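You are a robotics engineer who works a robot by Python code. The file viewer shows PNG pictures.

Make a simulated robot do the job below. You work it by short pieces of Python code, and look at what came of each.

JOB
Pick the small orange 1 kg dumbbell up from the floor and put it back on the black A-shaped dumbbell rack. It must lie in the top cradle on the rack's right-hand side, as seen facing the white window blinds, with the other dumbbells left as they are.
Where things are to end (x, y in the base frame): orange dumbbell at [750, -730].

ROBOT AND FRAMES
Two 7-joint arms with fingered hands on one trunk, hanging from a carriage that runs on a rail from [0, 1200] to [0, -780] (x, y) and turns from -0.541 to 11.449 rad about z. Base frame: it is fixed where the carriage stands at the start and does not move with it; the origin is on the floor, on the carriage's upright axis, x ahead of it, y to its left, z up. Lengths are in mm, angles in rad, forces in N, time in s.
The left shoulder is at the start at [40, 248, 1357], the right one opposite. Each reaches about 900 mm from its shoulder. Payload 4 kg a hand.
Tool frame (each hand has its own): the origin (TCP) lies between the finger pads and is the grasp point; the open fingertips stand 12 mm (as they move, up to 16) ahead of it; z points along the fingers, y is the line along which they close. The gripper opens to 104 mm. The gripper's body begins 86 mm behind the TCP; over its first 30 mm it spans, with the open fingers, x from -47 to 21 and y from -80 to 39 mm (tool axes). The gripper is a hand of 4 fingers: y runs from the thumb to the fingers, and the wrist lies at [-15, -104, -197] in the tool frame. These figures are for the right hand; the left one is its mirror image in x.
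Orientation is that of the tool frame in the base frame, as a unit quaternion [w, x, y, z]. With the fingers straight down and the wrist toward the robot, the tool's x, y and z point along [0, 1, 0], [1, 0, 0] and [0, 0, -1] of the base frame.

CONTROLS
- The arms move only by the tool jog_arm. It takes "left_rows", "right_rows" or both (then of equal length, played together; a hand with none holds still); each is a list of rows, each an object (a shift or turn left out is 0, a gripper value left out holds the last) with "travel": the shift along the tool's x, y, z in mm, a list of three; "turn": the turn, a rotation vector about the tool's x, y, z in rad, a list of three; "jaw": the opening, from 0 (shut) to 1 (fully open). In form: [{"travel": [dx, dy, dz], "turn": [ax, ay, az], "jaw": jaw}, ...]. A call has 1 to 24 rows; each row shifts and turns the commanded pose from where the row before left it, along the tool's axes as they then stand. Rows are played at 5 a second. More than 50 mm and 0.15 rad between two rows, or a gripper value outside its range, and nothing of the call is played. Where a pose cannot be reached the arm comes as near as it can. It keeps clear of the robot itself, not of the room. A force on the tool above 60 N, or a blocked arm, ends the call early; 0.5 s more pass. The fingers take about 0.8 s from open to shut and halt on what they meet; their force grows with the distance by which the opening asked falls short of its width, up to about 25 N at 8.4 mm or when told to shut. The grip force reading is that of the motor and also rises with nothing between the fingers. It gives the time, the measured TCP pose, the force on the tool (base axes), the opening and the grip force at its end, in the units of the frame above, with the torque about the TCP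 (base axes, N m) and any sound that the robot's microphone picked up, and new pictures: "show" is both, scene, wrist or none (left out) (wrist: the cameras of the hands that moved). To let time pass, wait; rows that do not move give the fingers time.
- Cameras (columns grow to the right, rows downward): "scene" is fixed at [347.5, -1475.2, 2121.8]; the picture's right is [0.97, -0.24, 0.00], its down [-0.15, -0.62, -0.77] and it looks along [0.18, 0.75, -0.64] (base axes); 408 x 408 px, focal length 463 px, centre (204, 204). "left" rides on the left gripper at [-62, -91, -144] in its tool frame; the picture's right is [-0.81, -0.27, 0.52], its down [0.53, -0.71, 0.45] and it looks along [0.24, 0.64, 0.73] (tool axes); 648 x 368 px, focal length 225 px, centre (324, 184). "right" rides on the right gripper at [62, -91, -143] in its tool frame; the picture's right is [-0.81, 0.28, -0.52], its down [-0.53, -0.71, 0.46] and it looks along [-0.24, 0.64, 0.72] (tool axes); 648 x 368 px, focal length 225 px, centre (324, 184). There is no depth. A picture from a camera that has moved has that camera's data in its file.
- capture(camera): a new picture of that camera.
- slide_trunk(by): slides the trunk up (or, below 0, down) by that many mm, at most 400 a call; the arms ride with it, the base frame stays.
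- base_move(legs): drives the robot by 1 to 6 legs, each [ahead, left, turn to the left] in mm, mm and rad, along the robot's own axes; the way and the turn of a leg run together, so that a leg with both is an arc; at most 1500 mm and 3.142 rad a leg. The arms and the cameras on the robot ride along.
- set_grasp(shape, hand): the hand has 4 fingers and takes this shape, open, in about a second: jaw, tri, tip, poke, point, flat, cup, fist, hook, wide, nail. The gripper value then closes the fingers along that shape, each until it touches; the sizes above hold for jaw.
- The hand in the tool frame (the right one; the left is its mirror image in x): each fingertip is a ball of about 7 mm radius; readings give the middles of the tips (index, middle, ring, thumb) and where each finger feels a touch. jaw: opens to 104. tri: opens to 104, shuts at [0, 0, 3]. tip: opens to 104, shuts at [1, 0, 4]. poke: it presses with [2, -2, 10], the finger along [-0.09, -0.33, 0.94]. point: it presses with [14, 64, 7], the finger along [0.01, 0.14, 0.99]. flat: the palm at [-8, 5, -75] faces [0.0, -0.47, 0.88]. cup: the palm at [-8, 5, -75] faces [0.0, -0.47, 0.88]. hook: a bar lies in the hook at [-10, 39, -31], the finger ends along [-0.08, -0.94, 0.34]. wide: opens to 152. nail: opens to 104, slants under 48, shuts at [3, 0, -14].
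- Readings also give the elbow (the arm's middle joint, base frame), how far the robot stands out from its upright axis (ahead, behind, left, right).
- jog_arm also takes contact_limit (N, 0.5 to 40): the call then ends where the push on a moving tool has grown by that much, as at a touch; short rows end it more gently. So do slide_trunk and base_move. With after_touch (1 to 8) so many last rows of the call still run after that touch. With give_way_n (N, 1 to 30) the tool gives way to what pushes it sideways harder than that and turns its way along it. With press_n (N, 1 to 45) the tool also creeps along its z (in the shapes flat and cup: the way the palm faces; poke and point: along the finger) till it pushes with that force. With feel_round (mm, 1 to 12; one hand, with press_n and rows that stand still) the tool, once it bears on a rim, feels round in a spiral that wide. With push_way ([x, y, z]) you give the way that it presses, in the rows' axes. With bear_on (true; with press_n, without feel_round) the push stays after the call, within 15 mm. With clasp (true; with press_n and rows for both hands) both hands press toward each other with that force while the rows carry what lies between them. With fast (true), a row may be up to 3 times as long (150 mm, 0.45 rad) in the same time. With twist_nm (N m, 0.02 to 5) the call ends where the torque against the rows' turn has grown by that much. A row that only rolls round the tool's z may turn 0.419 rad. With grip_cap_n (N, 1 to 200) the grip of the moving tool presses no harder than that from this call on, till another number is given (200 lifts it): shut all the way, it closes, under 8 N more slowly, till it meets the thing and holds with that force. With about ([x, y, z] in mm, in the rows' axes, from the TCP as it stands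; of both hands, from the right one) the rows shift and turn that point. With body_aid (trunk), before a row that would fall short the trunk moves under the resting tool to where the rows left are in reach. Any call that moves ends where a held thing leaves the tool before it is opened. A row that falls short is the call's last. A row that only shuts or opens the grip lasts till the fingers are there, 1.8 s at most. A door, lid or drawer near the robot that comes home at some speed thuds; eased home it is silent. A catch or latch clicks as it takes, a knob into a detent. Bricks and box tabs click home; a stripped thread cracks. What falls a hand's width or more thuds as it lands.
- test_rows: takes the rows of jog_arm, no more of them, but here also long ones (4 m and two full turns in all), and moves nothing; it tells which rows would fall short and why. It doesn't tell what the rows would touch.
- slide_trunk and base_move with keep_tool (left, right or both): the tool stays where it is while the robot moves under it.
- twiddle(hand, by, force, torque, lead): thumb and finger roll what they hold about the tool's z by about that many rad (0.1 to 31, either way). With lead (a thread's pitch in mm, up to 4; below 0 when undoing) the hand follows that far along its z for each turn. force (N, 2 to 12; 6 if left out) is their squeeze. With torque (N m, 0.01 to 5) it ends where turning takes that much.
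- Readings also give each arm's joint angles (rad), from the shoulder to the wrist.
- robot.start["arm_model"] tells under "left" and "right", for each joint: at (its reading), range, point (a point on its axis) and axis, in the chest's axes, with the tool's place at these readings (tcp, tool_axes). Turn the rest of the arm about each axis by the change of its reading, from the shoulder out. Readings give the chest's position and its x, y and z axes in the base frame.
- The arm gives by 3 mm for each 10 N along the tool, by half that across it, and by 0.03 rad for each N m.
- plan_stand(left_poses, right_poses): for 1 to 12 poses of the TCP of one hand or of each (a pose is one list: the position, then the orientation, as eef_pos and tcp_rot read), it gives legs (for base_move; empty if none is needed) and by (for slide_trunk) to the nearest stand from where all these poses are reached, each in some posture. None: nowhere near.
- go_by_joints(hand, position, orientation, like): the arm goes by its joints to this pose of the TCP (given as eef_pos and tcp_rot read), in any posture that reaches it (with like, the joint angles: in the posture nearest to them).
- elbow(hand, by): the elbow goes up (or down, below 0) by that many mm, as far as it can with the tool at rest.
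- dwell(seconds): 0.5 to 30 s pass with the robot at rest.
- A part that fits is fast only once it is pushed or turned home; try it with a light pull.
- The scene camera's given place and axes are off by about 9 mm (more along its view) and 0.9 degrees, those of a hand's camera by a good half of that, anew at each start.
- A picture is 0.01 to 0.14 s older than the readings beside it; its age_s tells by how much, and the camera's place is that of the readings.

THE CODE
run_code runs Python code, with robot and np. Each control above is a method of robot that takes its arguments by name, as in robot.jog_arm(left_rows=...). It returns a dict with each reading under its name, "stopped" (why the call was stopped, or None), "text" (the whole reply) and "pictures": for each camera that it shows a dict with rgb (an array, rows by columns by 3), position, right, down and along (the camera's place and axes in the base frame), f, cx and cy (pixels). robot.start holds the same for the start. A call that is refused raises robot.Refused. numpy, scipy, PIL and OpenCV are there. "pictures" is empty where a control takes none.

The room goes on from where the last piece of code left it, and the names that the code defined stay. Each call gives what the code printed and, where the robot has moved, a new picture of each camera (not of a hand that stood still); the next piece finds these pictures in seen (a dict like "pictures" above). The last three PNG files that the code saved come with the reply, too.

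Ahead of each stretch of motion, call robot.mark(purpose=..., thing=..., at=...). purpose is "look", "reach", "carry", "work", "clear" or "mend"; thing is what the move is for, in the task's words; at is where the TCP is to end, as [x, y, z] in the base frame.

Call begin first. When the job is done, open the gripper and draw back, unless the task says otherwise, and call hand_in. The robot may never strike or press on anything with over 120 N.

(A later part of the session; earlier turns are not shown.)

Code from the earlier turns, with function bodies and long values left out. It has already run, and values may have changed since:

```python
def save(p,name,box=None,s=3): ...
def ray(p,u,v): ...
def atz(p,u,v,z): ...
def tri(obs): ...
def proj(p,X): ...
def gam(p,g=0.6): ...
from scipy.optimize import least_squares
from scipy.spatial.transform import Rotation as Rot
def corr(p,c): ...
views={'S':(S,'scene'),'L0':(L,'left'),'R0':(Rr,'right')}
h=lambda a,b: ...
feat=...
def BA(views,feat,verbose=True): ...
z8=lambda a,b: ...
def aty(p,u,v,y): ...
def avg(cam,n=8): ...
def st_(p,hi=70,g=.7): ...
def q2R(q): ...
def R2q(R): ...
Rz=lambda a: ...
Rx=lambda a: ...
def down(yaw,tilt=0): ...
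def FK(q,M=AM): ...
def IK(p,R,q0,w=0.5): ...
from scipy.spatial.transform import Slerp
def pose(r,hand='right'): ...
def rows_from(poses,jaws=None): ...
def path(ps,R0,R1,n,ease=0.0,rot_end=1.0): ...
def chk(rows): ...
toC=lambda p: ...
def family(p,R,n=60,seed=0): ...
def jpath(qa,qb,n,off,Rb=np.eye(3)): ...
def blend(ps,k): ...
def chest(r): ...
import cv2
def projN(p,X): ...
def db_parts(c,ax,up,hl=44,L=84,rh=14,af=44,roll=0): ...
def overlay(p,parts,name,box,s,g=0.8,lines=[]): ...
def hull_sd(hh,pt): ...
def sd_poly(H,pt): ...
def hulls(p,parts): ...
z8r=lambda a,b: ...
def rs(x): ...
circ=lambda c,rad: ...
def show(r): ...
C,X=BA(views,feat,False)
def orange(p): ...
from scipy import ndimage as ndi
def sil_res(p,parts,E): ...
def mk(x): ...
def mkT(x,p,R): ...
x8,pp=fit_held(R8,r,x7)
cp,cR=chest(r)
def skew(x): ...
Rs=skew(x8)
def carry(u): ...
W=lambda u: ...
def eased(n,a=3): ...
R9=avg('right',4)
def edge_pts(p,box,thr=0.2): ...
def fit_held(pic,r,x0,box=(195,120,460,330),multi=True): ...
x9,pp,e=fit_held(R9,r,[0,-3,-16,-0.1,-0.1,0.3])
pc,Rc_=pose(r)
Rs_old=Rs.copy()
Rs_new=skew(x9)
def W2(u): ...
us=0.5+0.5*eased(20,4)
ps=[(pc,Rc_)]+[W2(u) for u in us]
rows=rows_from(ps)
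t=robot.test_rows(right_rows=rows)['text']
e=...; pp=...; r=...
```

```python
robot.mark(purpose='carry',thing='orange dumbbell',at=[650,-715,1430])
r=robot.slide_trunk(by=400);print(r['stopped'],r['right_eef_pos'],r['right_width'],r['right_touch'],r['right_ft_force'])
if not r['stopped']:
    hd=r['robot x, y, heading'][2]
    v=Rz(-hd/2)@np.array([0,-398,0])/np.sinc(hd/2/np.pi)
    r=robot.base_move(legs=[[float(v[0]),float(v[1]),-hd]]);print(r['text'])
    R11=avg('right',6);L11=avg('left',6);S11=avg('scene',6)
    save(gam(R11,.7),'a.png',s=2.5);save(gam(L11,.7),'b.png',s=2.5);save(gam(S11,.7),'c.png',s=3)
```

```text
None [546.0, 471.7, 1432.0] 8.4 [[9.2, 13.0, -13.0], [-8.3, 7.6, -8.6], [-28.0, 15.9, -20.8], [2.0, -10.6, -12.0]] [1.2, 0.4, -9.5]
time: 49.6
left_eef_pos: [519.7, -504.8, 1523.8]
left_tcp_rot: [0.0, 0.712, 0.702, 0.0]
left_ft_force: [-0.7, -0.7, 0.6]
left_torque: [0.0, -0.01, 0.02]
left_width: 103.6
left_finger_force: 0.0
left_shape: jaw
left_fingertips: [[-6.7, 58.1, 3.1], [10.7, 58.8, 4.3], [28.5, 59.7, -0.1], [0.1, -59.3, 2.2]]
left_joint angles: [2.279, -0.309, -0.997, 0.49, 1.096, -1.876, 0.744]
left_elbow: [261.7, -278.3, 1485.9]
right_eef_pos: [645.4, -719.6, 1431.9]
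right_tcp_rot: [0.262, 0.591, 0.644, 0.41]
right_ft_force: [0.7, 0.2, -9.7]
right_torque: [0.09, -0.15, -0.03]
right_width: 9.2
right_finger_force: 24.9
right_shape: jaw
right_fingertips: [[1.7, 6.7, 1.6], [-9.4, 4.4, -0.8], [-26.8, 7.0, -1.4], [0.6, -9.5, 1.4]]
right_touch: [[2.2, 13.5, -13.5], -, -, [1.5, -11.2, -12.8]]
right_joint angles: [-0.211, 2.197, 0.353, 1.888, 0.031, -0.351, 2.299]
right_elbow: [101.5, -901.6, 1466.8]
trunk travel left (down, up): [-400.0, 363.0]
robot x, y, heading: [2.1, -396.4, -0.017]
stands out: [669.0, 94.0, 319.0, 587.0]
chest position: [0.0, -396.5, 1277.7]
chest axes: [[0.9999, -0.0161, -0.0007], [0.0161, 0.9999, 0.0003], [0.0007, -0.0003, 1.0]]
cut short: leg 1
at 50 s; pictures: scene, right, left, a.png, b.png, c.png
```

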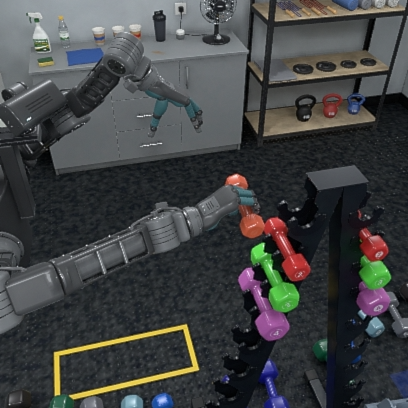

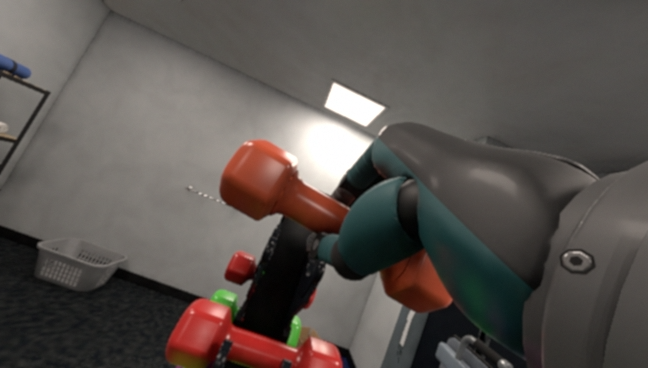

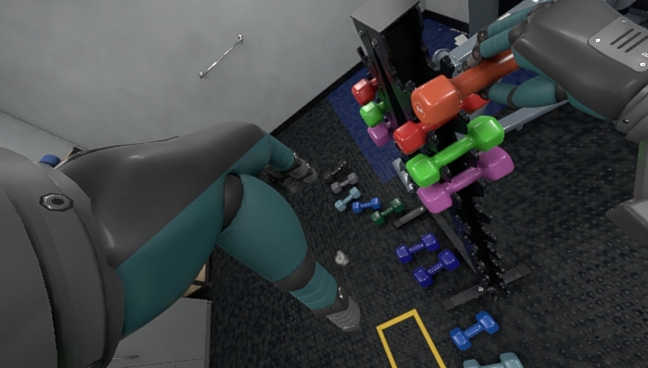

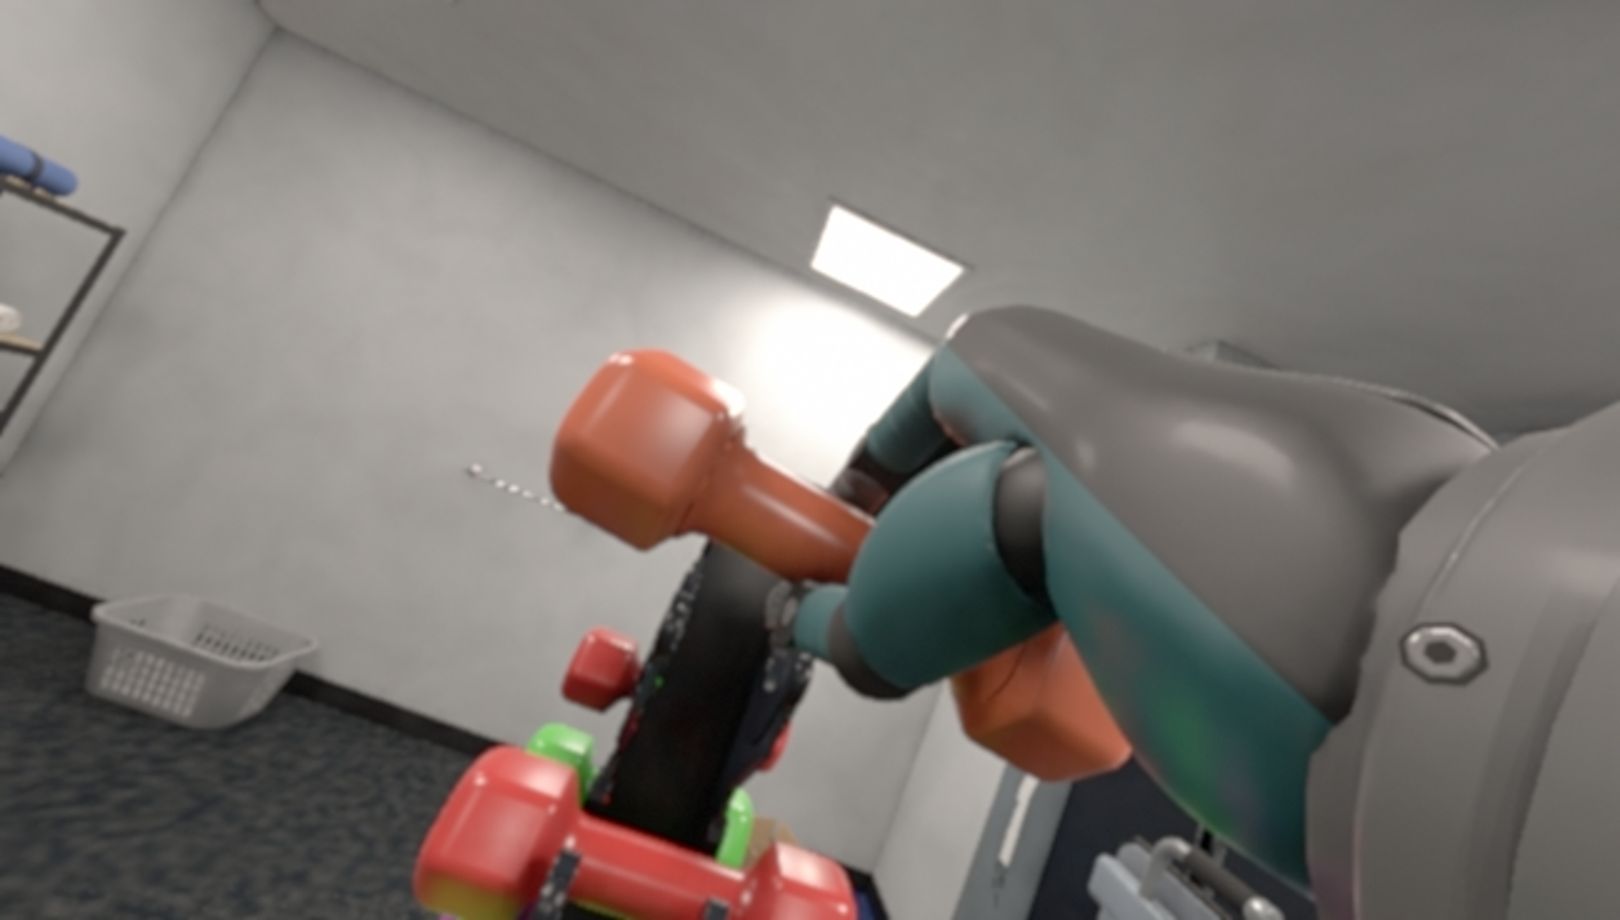

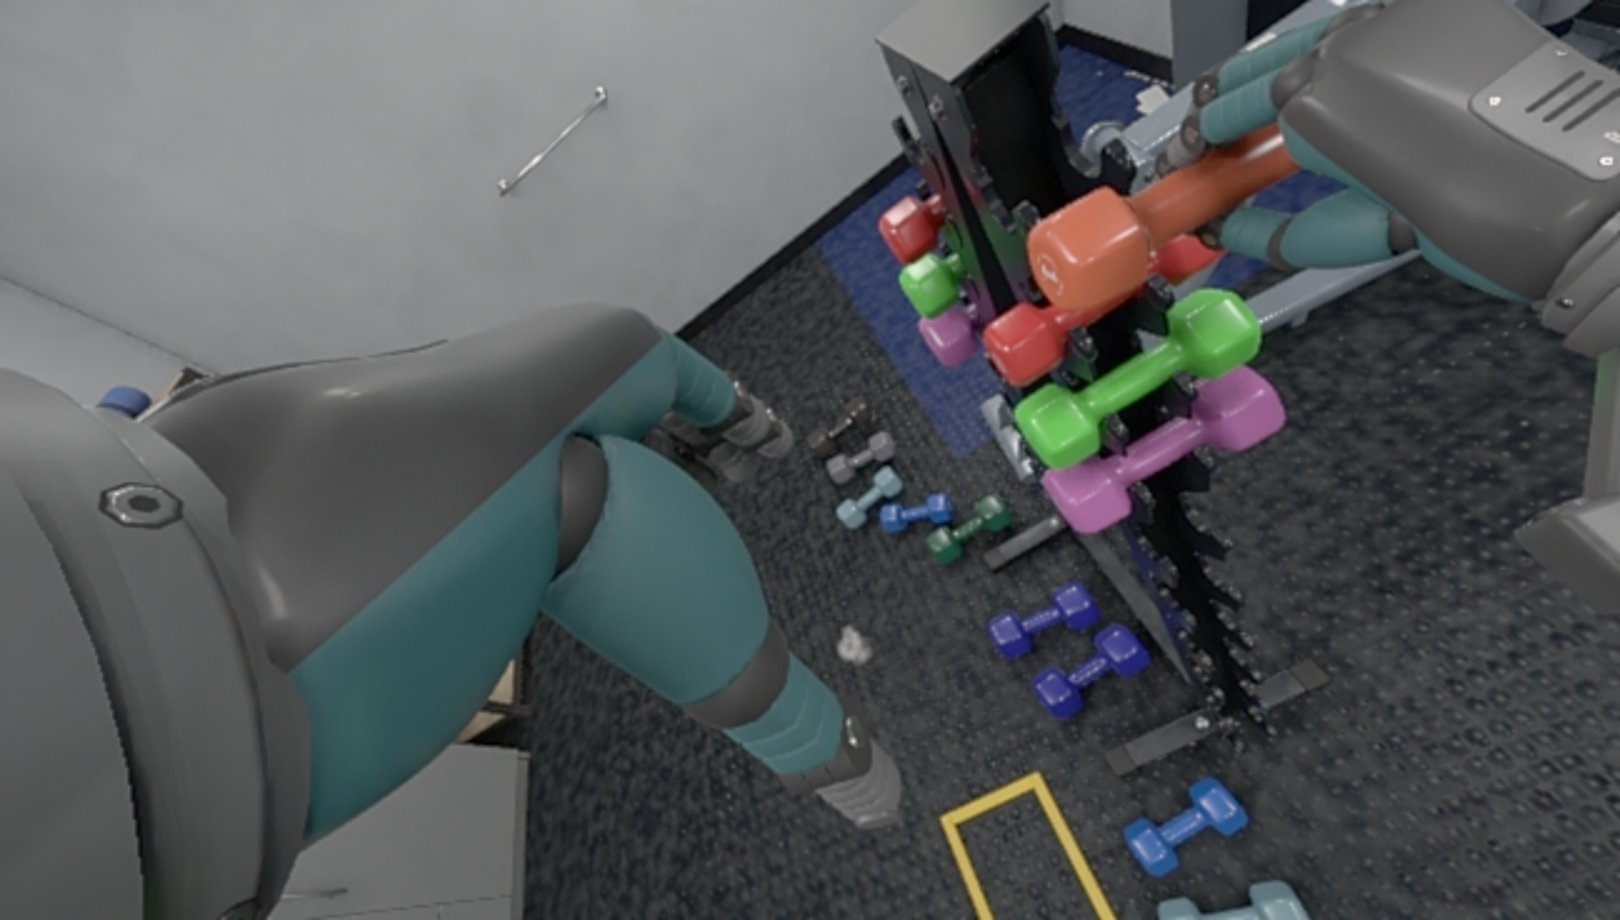

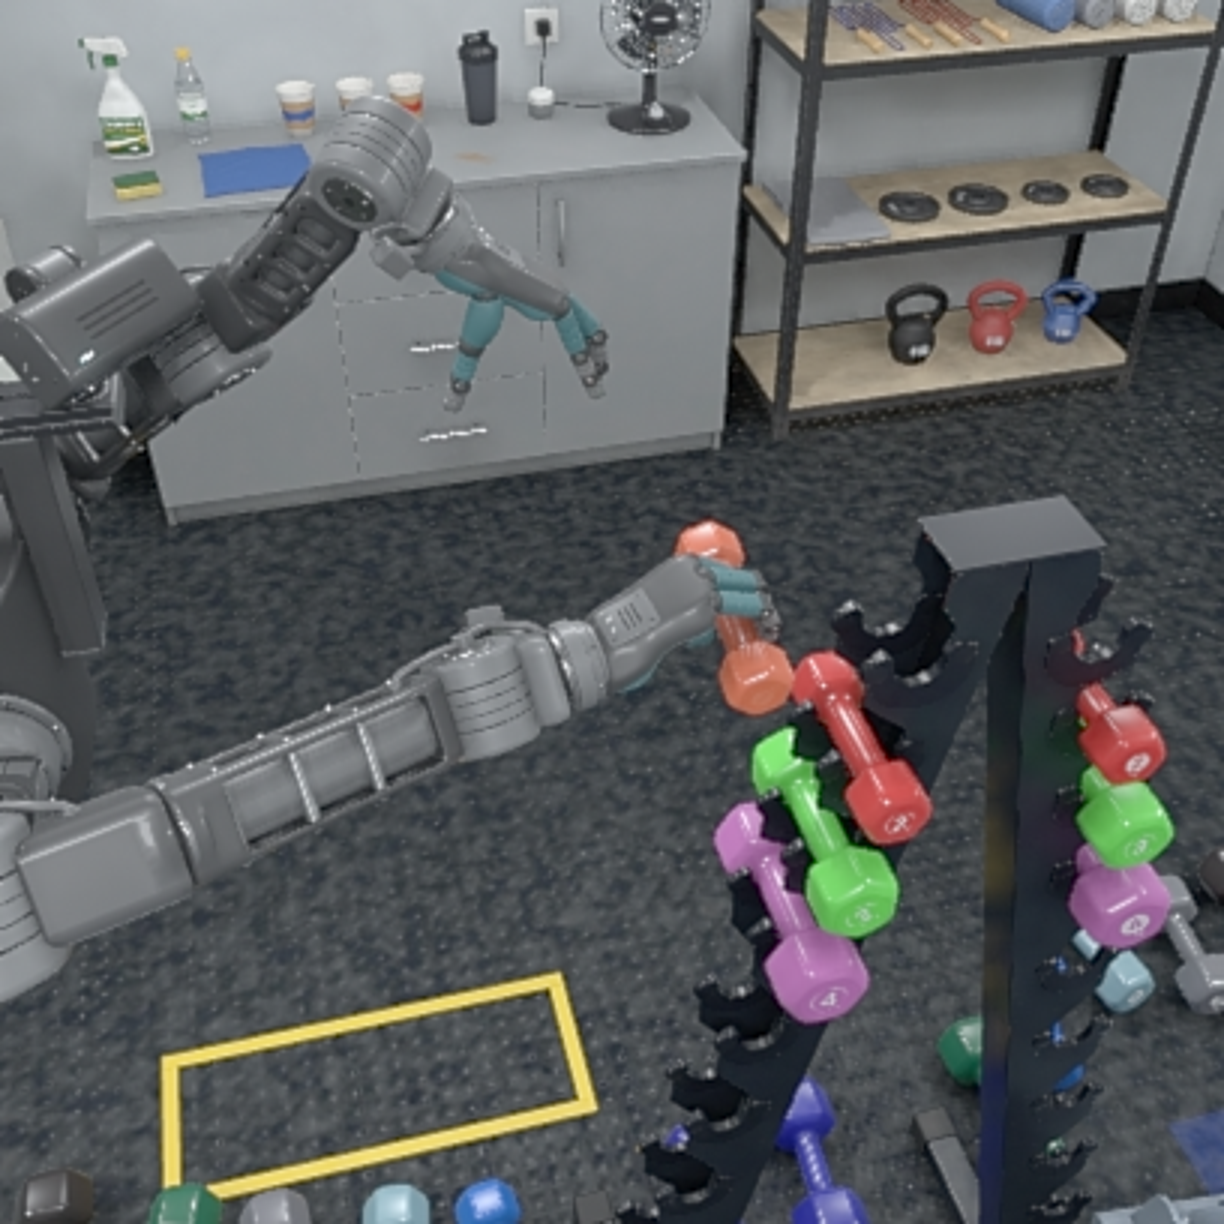

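```python
r11=r
save(gam(L11,.55),'a.png',box=(340,0,540,140),s=8)
save(gam(R11,.5),'b.png',box=(160,190,360,368),s=7)
save(gam(S11,.6),'c.png',box=(215,160,335,290),s=9)
```

```text
at 50 s; pictures: a.png, b.png, c.png
```

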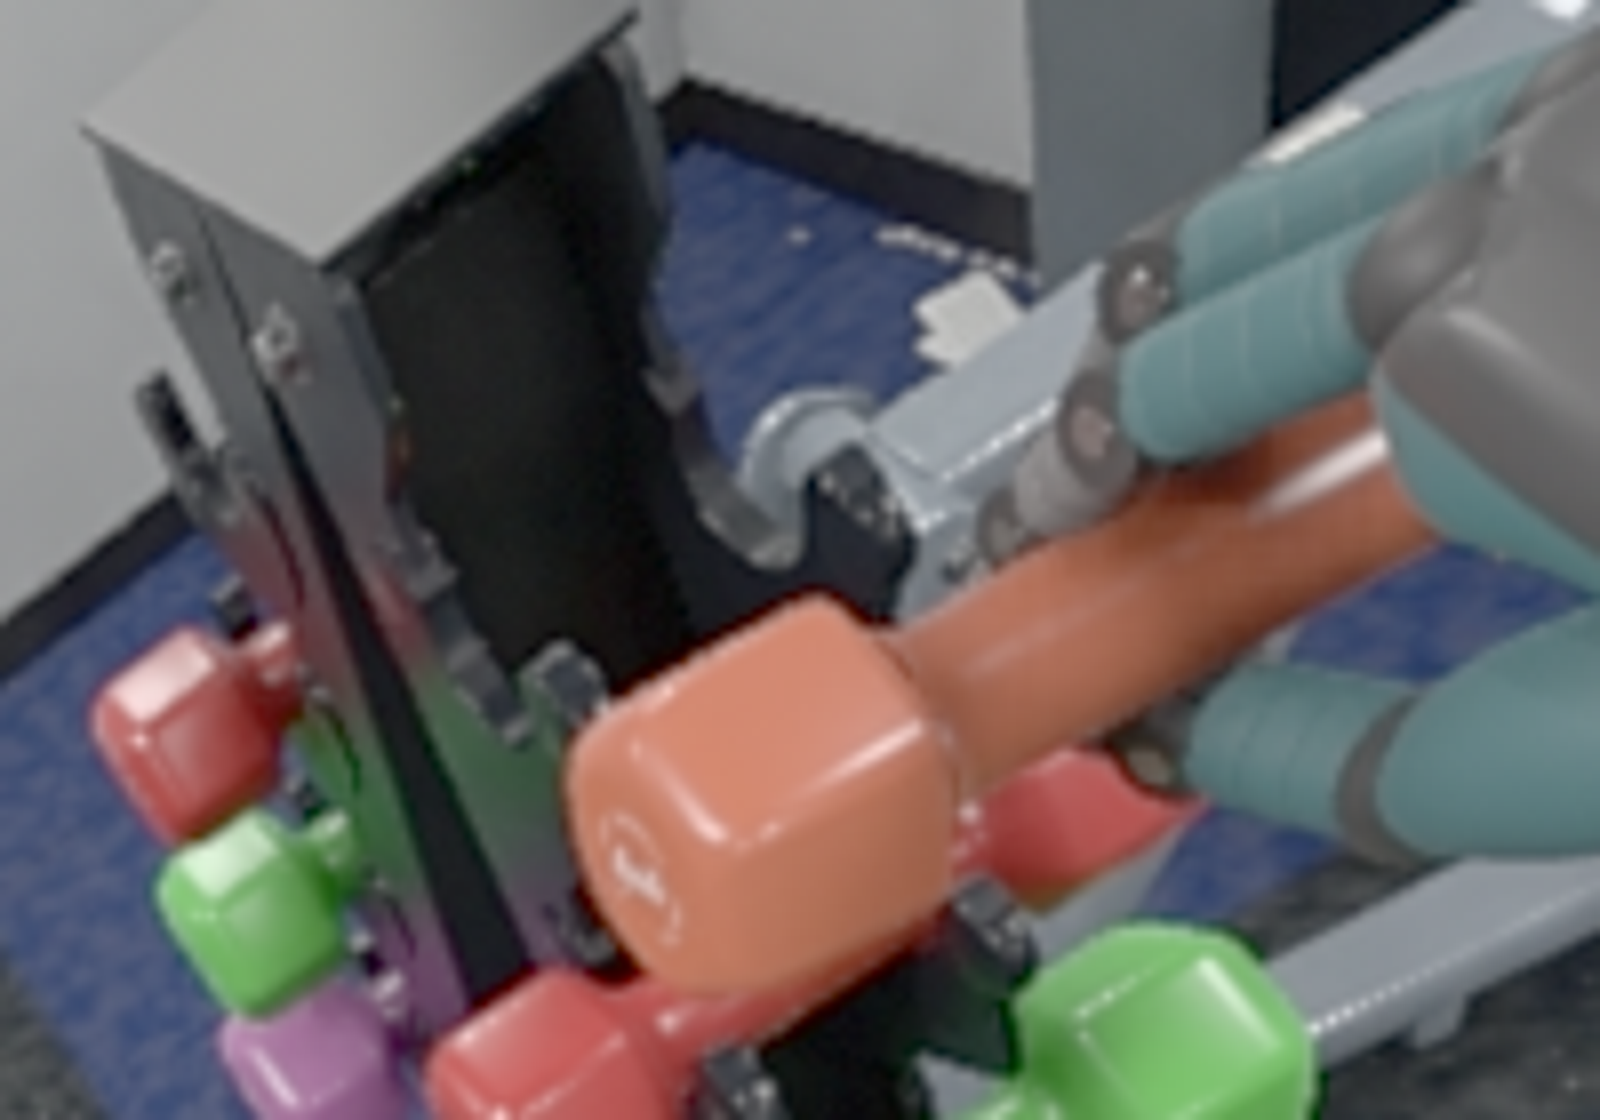

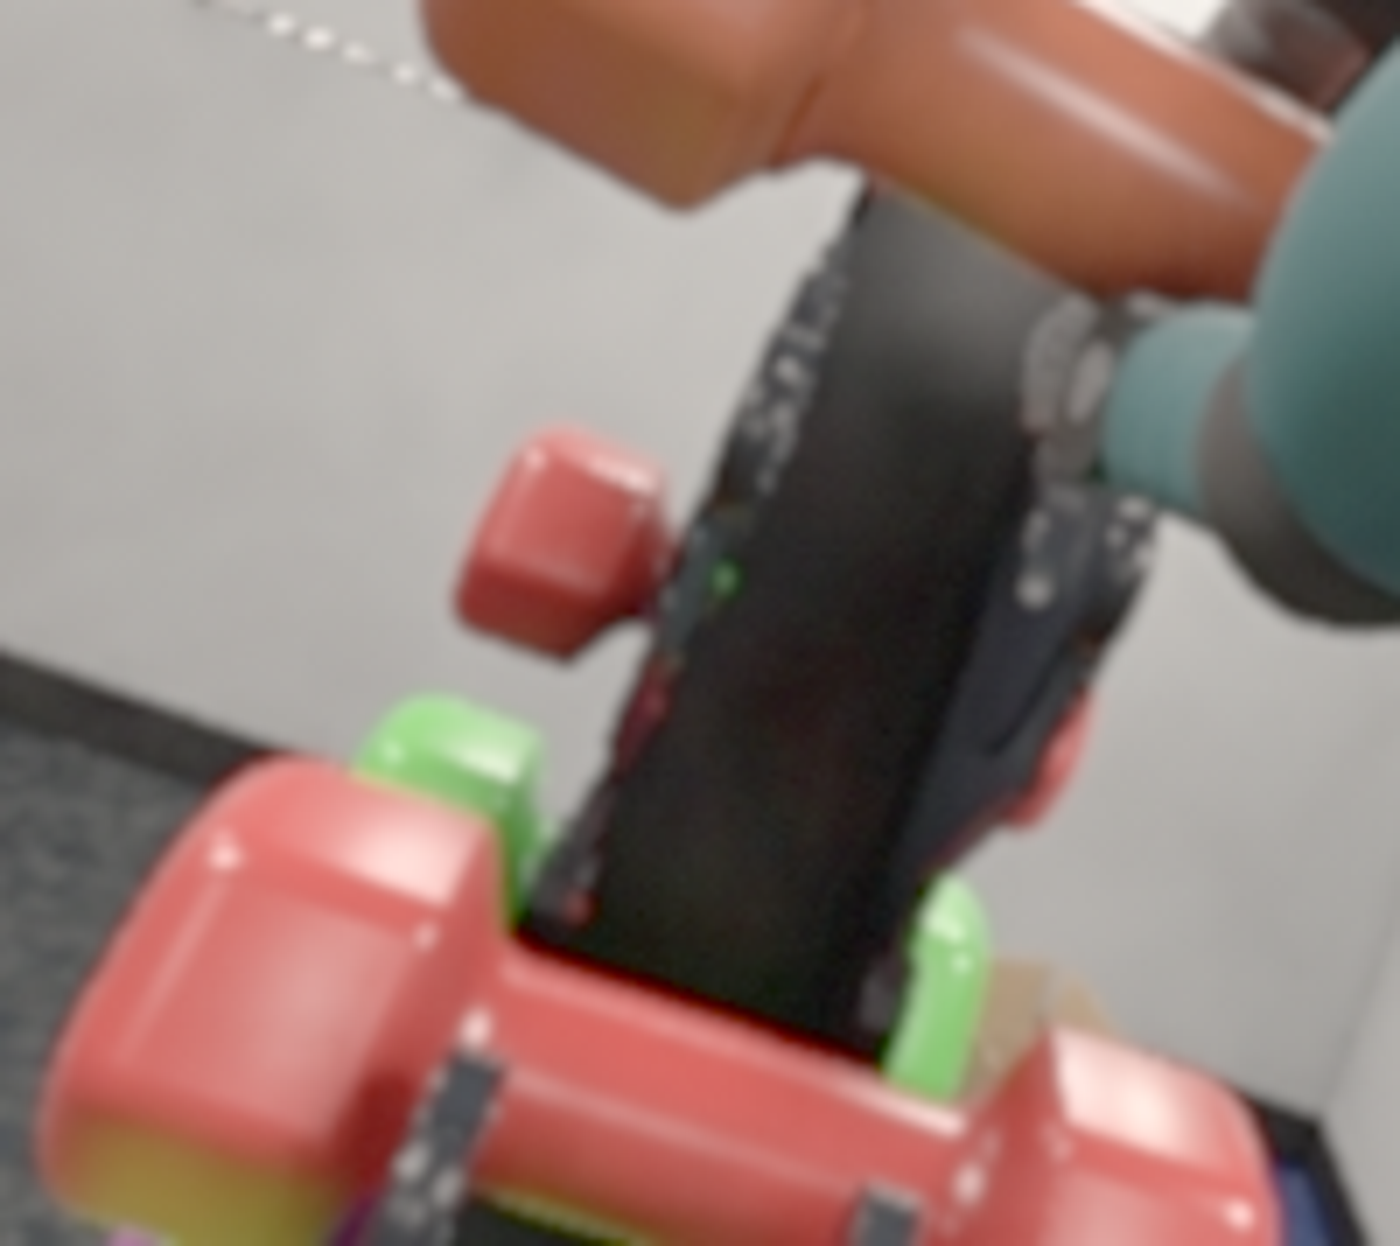

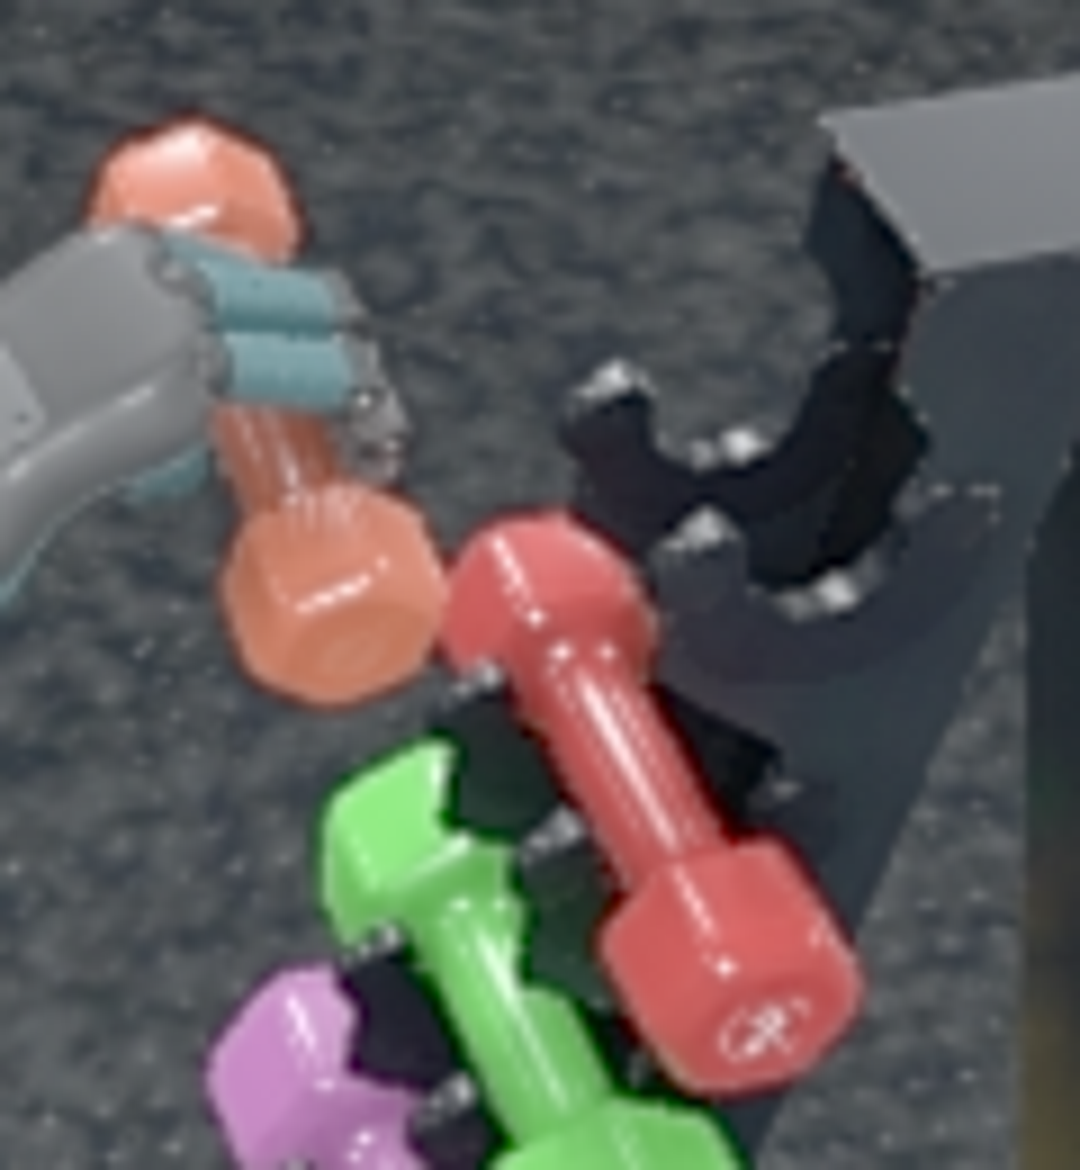

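```python
views['L11']=(L11,'left');views['R11']=(R11,'right')
zl=lambda a,b:(340+a/8,b/8);zr=lambda a,b:(160+a/7,190+b/7);zs=lambda a,b:(215+a/9,160+b/9)
feat['top++'][0]['L11']=zl(80,125)
feat['top-+']=({'S':z8(530,187),'L11':zl(320,264)},None,.6)
feat['top--']=({'S':z8(627,322),'L11':zl(637,5)},None,.6)
feat['horn+']=({'S':zs(612,380),'L11':zl(562,662),'R11':zr(780,385)},None,1.5)
feat['horn-']=({'S':zs(703,528),'L11':zl(845,465),'R11':zr(1128,515)},None,1.5)
feat['rhorn+']=({'S':zs(482,678),'L11':zl(733,1065),'R11':zr(478,1065)},None,1.5)
feat['rhorn-']=({'S':zs(558,828),'L11':zl(982,895),'R11':zr(888,1205)},None,1.5)
feat['tapeA'][0]['L11']=h(941,818);feat['tapeB'][0]['L11']=h(1037,772);feat['mat'][0]['L11']=h(960,460)
feat['lb'][0]['L11']=h(887,483);feat['grey'][0]['L11']=h(840,468)
feat['green'][0]['L11']=h(1058,427);feat['mag'][0]['L11']=h(1087,488)
feat['green-']=({'S':(852/3,889/3),'L11':h(1214,333)},None,1.2)
feat['mag-']=({'S':(816/3,974/3),'L11':h(1240,408)},None,1.2)
C,X=BA(views,feat)
pc,Rc_=pose(r11)
silR=[h(*p) for p in [(552,465),(575,408),(608,362),(655,350),(705,378),(790,472),(860,510),(760,563),(720,541),(600,527),(640,548),(958,710),(1000,757),(1050,780),(1100,770)]]
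silL=[zl(*p) for p in [(568,790),(590,720),(700,652),(815,592),(1000,575),(1080,535),(1320,405),(1400,560),(1250,645),(1050,752),(600,880),(660,965),(740,992),(850,950)]]
silS=[zs(*p) for p in [(92,195),(130,135),(195,117),(265,150),(300,225),(223,600),(250,670),(330,708),(410,675),(443,590),(420,505),(228,460),(335,460)]]
def fit3(C,x0,obs,pc,Rc_):
    def rs(x):
        parts=mkT(x,pc,Rc_);return np.concatenate([sil_res(corr(p,C[c]),parts,np.array(E)) for p,c,E in obs])
    s=least_squares(rs,x0,loss='soft_l1',f_scale=1,x_scale=[1,1,1,.02,.02,.05]);return s
obs=[(R11,'right',silR),(L11,'left',silL),(S11,'scene',silS)]
for o in [obs[:1],obs[1:],obs]:
    s=fit3(C,np.array([0,0,-19,-.2,.1,.65]),o,pc,Rc_);print(s.x.round(2),np.abs(s.fun).mean().round(2),(pc+Rc_@s.x[:3]).round(1),(Rc_@skew(s.x)[:,0]).round(3))
```

```text
cost 25.15274348190385
scene [ 1.   7.8 -4.3] [-0.58  0.44  0.22]
left [ 1.  -0.   4.7] [0.36 0.18 0.04]
right [ 0.1 -4.1  5.9] [ 0.    0.23 -0.3 ]
tapeA [6.32e+02 2.20e+00 5.00e-01] [2.4 2.1 1.4] {'S': [0.0, 0.3], 'L0': [0.3, -0.1], 'R0': [-0.3, 0.4], 'R1': [-0.9, -0.7], 'R3': [1.0, 0.7], 'L11': [-0.5, -0.3]}
tapeB [ 633.1 -281.4    1.3] [2.5 2.7 1.2] {'S': [-0.1, -0.3], 'L0': [0.1, -0.3], 'R0': [-0.1, 0.0], 'R1': [0.2, -0.3], 'R3': [0.4, 0.7], 'R2': [-0.6, -0.2], 'L11': [0.2, -0.3]}
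h1 [438.1 -66.2  16.8] [2.1 2.4 5. ] {'S': [-0.2, -0.2], 'L0': [-0.0, 0.2], 'R0': [0.4, -0.4], 'R1': [0.0, 0.1]}
h2 [ 338.6 -144.5   16.5] [ 2.8  3.8 10. ] {'S': [0.1, -0.0], 'L0': [-0.0, 0.4], 'R0': [0.2, -0.1]}
mat [1541.2 -539.4    3.9] [5.8 5.2 1.5] {'S': [0.7, -0.8], 'L0': [1.2, 0.1], 'R0': [-1.1, 1.1], 'L11': [-0.5, -0.6]}
foot [1149.  -443.2   54.8] [ 9.2  7.  17.6] {'S': [0.6, -0.4], 'L0': [0.3, 1.3], 'R0': [0.6, 0.0]}
lb [1597.4 -285.5   31.9] [10.9  6.7 15.3] {'S': [0.1, -0.1], 'L0': [-0.0, 0.1], 'R0': [-0.1, 0.3], 'L11': [0.0, -0.1]}
grey [1773.2 -151.4   35.3] [13.4  8.  16.9] {'S': [-0.5, 0.5], 'L0': [-0.6, -0.1], 'R0': [0.6, -0.4], 'L11': [-0.1, -0.2]}
mag [ 705.1 -642.4 1072.3] [3.8 3.7 5.7] {'S': [1.9, 0.5], 'L0': [1.0, -0.8], 'R0': [-0.1, -0.2], 'L11': [-1.4, 2.3]}
green [ 728.3 -646.2 1175. ] [3.8 3.6 4.8] {'S': [0.3, 0.8], 'L0': [0.6, -0.4], 'R0': [-0.3, 0.1], 'L11': [-1.3, 0.3]}
red [ 752.9 -652.4 1275.4] [4.2 4.5 4.6] {'S': [-0.7, 0.5], 'L0': [-0.4, -0.5]}
top++ [ 925.8 -683.4 1471.9] [4.3 2.6 2.4] {'S': [-0.1, -0.0], 'R0': [-0.5, -0.2], 'L11': [0.2, -0.3]}
top-+ [ 800.3 -684.  1470.5] [3.4 2.2 2.2] {'S': [0.1, -0.2], 'L11': [0.1, 0.1]}
top-- [ 799.3 -752.4 1471.7] [3.2 2.3 2.2] {'S': [0.0, -0.1], 'L11': [0.1, 0.0]}
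horn+ [ 752.7 -687.4 1388.7] [4.  2.3 2.5] {'S': [1.2, 1.4], 'L11': [0.4, 2.1], 'R11': [0.7, -1.5]}
horn- [ 751.2 -751.  1390. ] [3.8 2.5 2.4] {'S': [0.6, 1.5], 'L11': [0.5, 1.2], 'R11': [0.1, -1.4]}
rhorn+ [ 721.  -686.8 1290. ] [4.2 2.3 3.4] {'S': [-0.3, -0.6], 'L11': [-0.3, -1.2], 'R11': [-0.2, 0.5]}
rhorn- [ 720.6 -749.9 1290.6] [3.9 2.4 3.2] {'S': [-0.0, -0.3], 'L11': [-0.1, -0.4], 'R11': [-0.1, 0.2]}
green- [ 730.3 -800.5 1172. ] [3.5 2.9 4.4] {'S': [-1.1, 0.8], 'L11': [-0.7, -0.9]}
mag- [ 705.1 -807.8 1069.5] [3.5 3.  5.1] {'S': [-1.1, 0.7], 'L11': [-0.6, -0.9]}
[ -3.11   2.06 -17.61  -0.19   0.1    0.75] 0.63 [ 632.6 -726.5 1442.4] [0.052 0.991 0.125]
[ -3.25   0.5  -17.7   -0.16   0.08   0.64] 0.73 [ 631.7 -726.7 1441.2] [0.009 0.991 0.131]
[ -3.64   1.11 -18.57  -0.17   0.08   0.67] 0.81 [ 631.4 -727.2 1442.1] [0.014 0.993 0.121]
at 50 s; pictures: none, as the robot has not moved
```

```python
x11=s.x.copy()
Sc=corr(S11,C['scene']);Lc=corr(L11,C['left']);Rc2=corr(R11,C['right'])
print('scene, -y plate outer face')
for nm,uv in [('tip out',(385,585)),('tip in',(452,555)),('in1',(463,590)),('in2',(490,622)),('bottom',(530,630)),('in3',(580,605)),('in4',(615,550)),('back in',(630,517)),('back out',(688,517)),('notch',(627,468)),('overhang',(597,420))]:
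    print(nm,aty(Sc,*z8(*uv),-755).round(1))
print('left, -y plate inner face')
for nm,uv in [('tip out',(893,535)),('tip in',(812,482)),('in1',(805,550)),('in2',(775,568)),('in3',(720,540)),('in4',(680,470)),('back in',(665,410)),('notch',(640,300)),('ovh',(655,215))]:
    print(nm,aty(Lc,*zl(*uv),-746.5).round(1))
def U(cx,cz_,rad,y,n=14):
    a=np.linspace(np.pi,2*np.pi,n);P=np.c_[cx+rad*np.cos(a),np.full(n,y),cz_+rad*np.sin(a)]
    return np.r_[[P[0]+[0,0,10]],P,[P[-1]+[0,0,16]]]
UC=(784,1382,24.5)
lines=[U(*UC,y) for y in (-683,-691.5,-746.5,-755)]
parts=mkT(x11,pc,Rc_)
overlay(Lc,parts,'a.png',(360,10,530,135),8,.5,lines)
overlay(Sc,parts,'b.png',(215,160,335,250),10,.5,lines)
overlay(Rc2,parts,'c.png',(200,130,460,330),5,.5,lines)
```

```text
scene, -y plate outer face
tip out [ 735.7 -755.  1387.6]
tip in [ 755.8 -755.  1395. ]
in1 [ 761.4 -755.  1379.9]
in2 [ 772.2 -755.  1364.5]
bottom [ 786.1 -755.  1358.1]
in3 [ 801.2 -755.  1364.9]
in4 [ 809.1 -755.  1385.3]
back in [ 811.8 -755.  1397.8]
back out [ 831.1 -755.  1393.7]
notch [ 807.3 -755.  1417.8]
overhang [ 794.4 -755.  1438.6]
left, -y plate inner face
tip out [ 731.6 -746.5 1387.4]
tip in [ 756.5 -746.5 1389.6]
in1 [ 763.2 -746.5 1369.8]
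in2 [ 776.3 -746.5 1359.1]
in3 [ 797.5 -746.5 1357.3]
in4 [ 808.9 -746.5 1371.8]
back in [ 809.7 -746.5 1387.1]
notch [ 810.1 -746.5 1413.7]
ovh [ 796.7 -746.5 1436.1]
at 50 s; pictures: a.png, b.png, c.png
```

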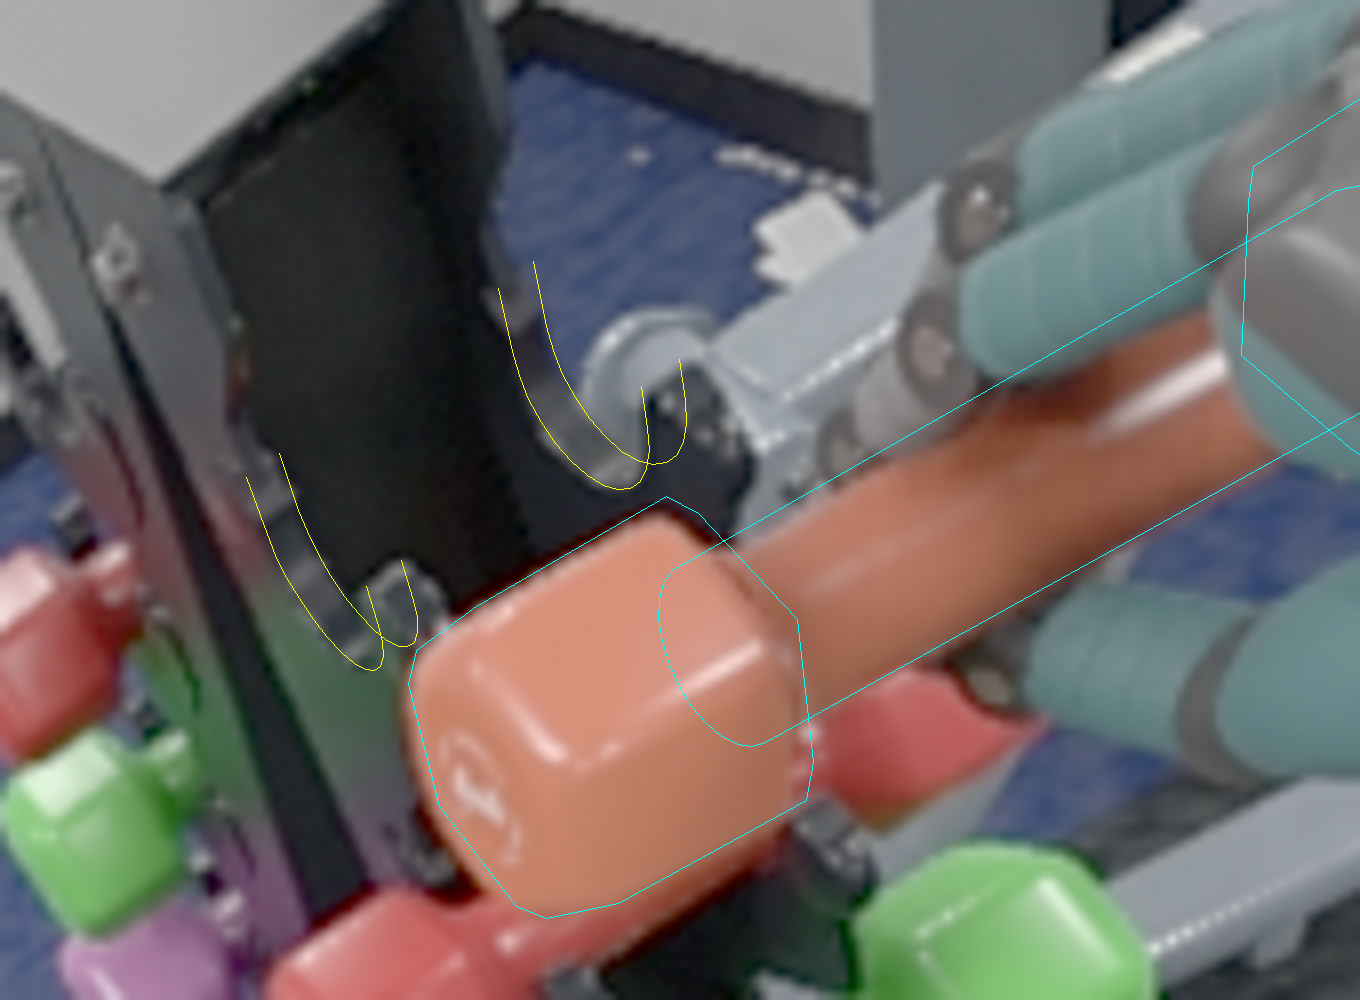

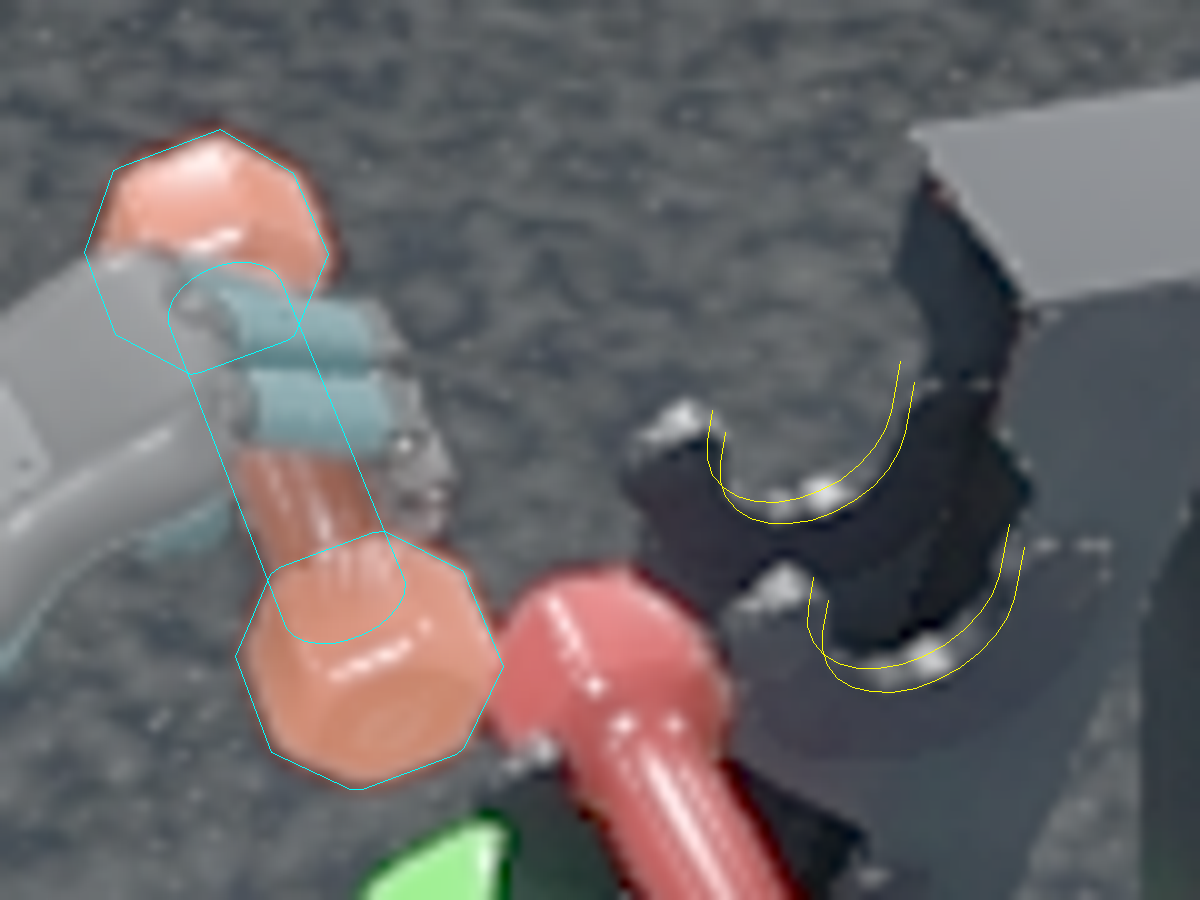

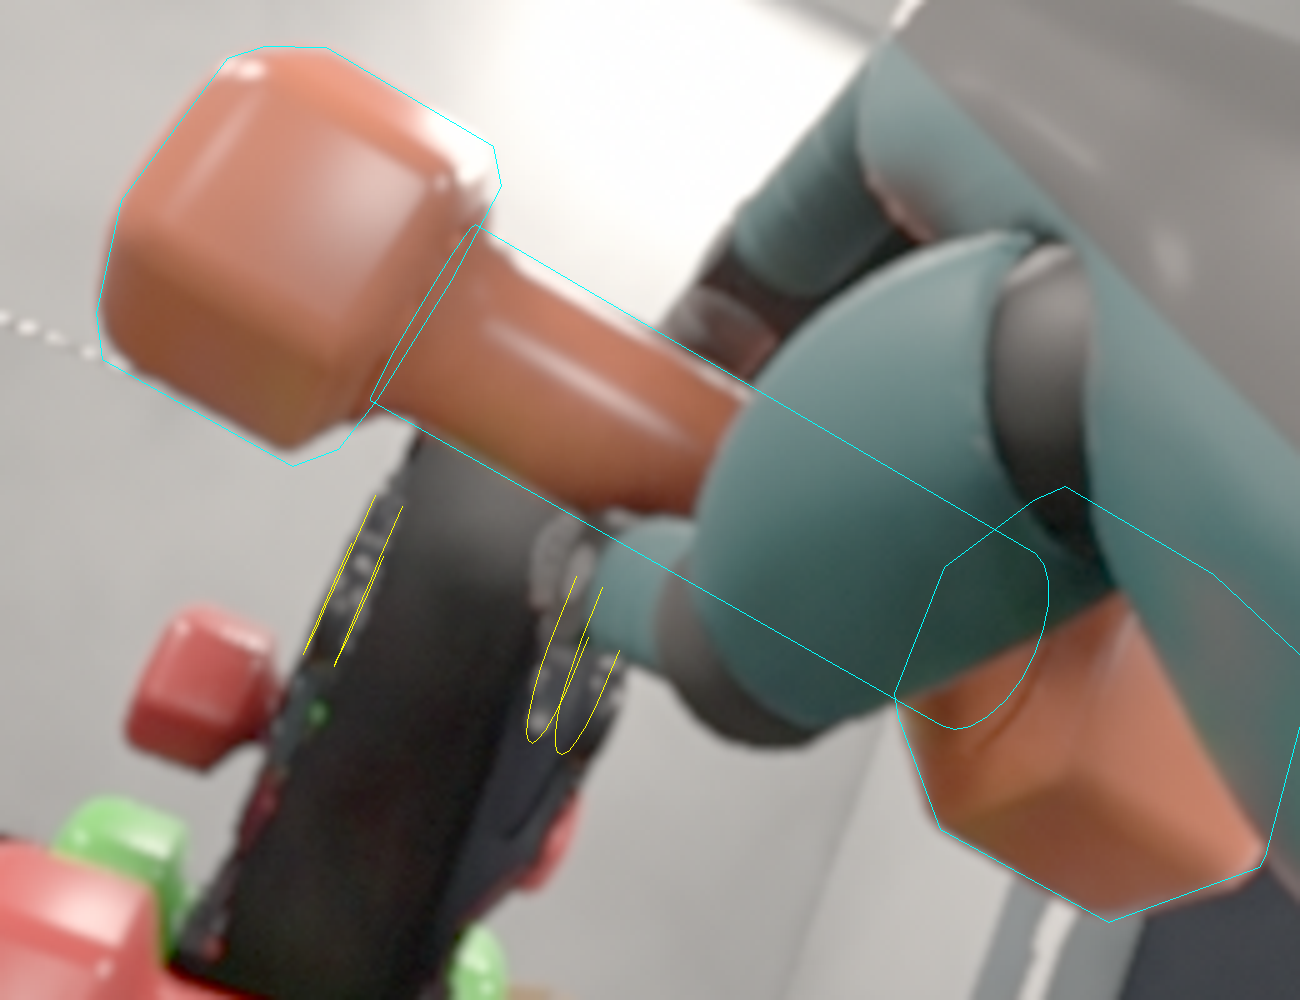

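```python
def level(R,x):
    a=R@skew(x)[:,0];v=np.cross(a,[0,1,0]);return Rot.from_rotvec(v/np.linalg.norm(v)*np.arcsin(np.linalg.norm(v))).as_matrix()@R
pc,Rc_=pose(r11);Rl=level(Rc_,x11);print(Rl.round(3))
print('tips rel handle',((np.array(r11['right_fingertips'])-x11[:3])@Rl.T).round(1))
c0=pc+Rc_@x11[:3];c1=np.array([748,-716,1421.])
sl=Slerp([0,1],Rot.from_matrix([Rc_,Rl]))
ps=[(pc,Rc_)]
for u in eased(8,3):
    R=sl(min(1,u/0.8)).as_matrix();c=c0+(c1-c0)*u;ps.append((c-R@x11[:3],R))
rows=rows_from(ps);print(chk(rows))
t=robot.test_rows(right_rows=rows)['text'];print(t)
def look(r,x0,name=True):
    Rp,Lp,Sp=avg('right',4),avg('left',4),avg('scene',4);pc,Rc_=pose(r)
    parts=mkT(x0,pc,Rc_)
    overlay(corr(Lp,C['left']),parts,'a.png',(360,0,510,125),8,.5,lines)
    overlay(corr(Sp,C['scene']),parts,'b.png',(245,160,345,255),10,.5,lines)
    overlay(corr(Rp,C['right']),parts,'c.png',(200,120,470,330),5,.5,lines)
    return Rp,Lp,Sp
if t.startswith('every'):
    robot.mark(purpose='carry',thing='orange dumbbell',at=[792,-712,1366])
    r=robot.jog_arm(right_rows=rows);show(r)
    R12,L12,S12=look(r,x11);r12=r
    pc,Rc_=pose(r);print(pc+Rc_@x11[:3])
```

```text
[[-0.179  0.546  0.819]
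 [ 0.984  0.076  0.164]
 [ 0.028  0.835 -0.55 ]]
tips rel handle [[ 18.6   9.   -6.3]
 [ 17.4  -2.5  -7.2]
 [ 21.4 -19.5  -5.2]
 [  9.8   6.6 -19.7]]
(np.float64(23.803953815599137), np.float64(0.03061828905080033))
every row is in reach
right fingertips at the last pose, as now bent (base frame): [[767.0, -706.0, 1415.0], [766.0, -718.0, 1413.0], [770.0, -735.0, 1416.0], [758.0, -708.0, 1402.0]]
time: 52.7
right_eef_pos: [760.2, -708.5, 1411.4]
right_tcp_rot: [0.295, 0.57, 0.671, 0.37]
right_ft_force: [-0.3, -0.7, -10.2]
right_torque: [0.04, -0.17, -0.03]
right_width: 9.1
right_finger_force: 25.2
right_shape: jaw
right_fingertips: [[7.3, 6.5, 2.2], [-9.5, 1.6, -1.6], [-26.4, 2.6, -3.5], [1.6, -8.7, 1.3]]
right_touch: [[8.6, 13.3, -13.8], [-8.4, 6.7, -9.0], [-29.4, 14.5, -20.5], [1.8, -10.8, -13.1]]
right_joint angles: [-0.691, 2.358, 0.675, 1.464, -0.117, -0.244, 2.313]
right_elbow: [206.3, -865.6, 1448.0]
right joints allow a turn about the tool's z of: [1.571, -1.396]
trunk travel left (down, up): [-400.0, 363.0]
robot x, y, heading: [2.1, -396.4, -0.017]
stands out: [782.0, 94.0, 320.0, 544.0]
chest position: [-1.0, -396.5, 1277.4]
chest axes: [[0.9999, -0.0161, -0.0008], [0.0161, 0.9999, 0.0003], [0.0008, -0.0003, 1.0]]
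[ 746.24804902 -714.97387276 1422.47898772]
at 53 s; pictures: scene, right, a.png, b.png, c.png
```

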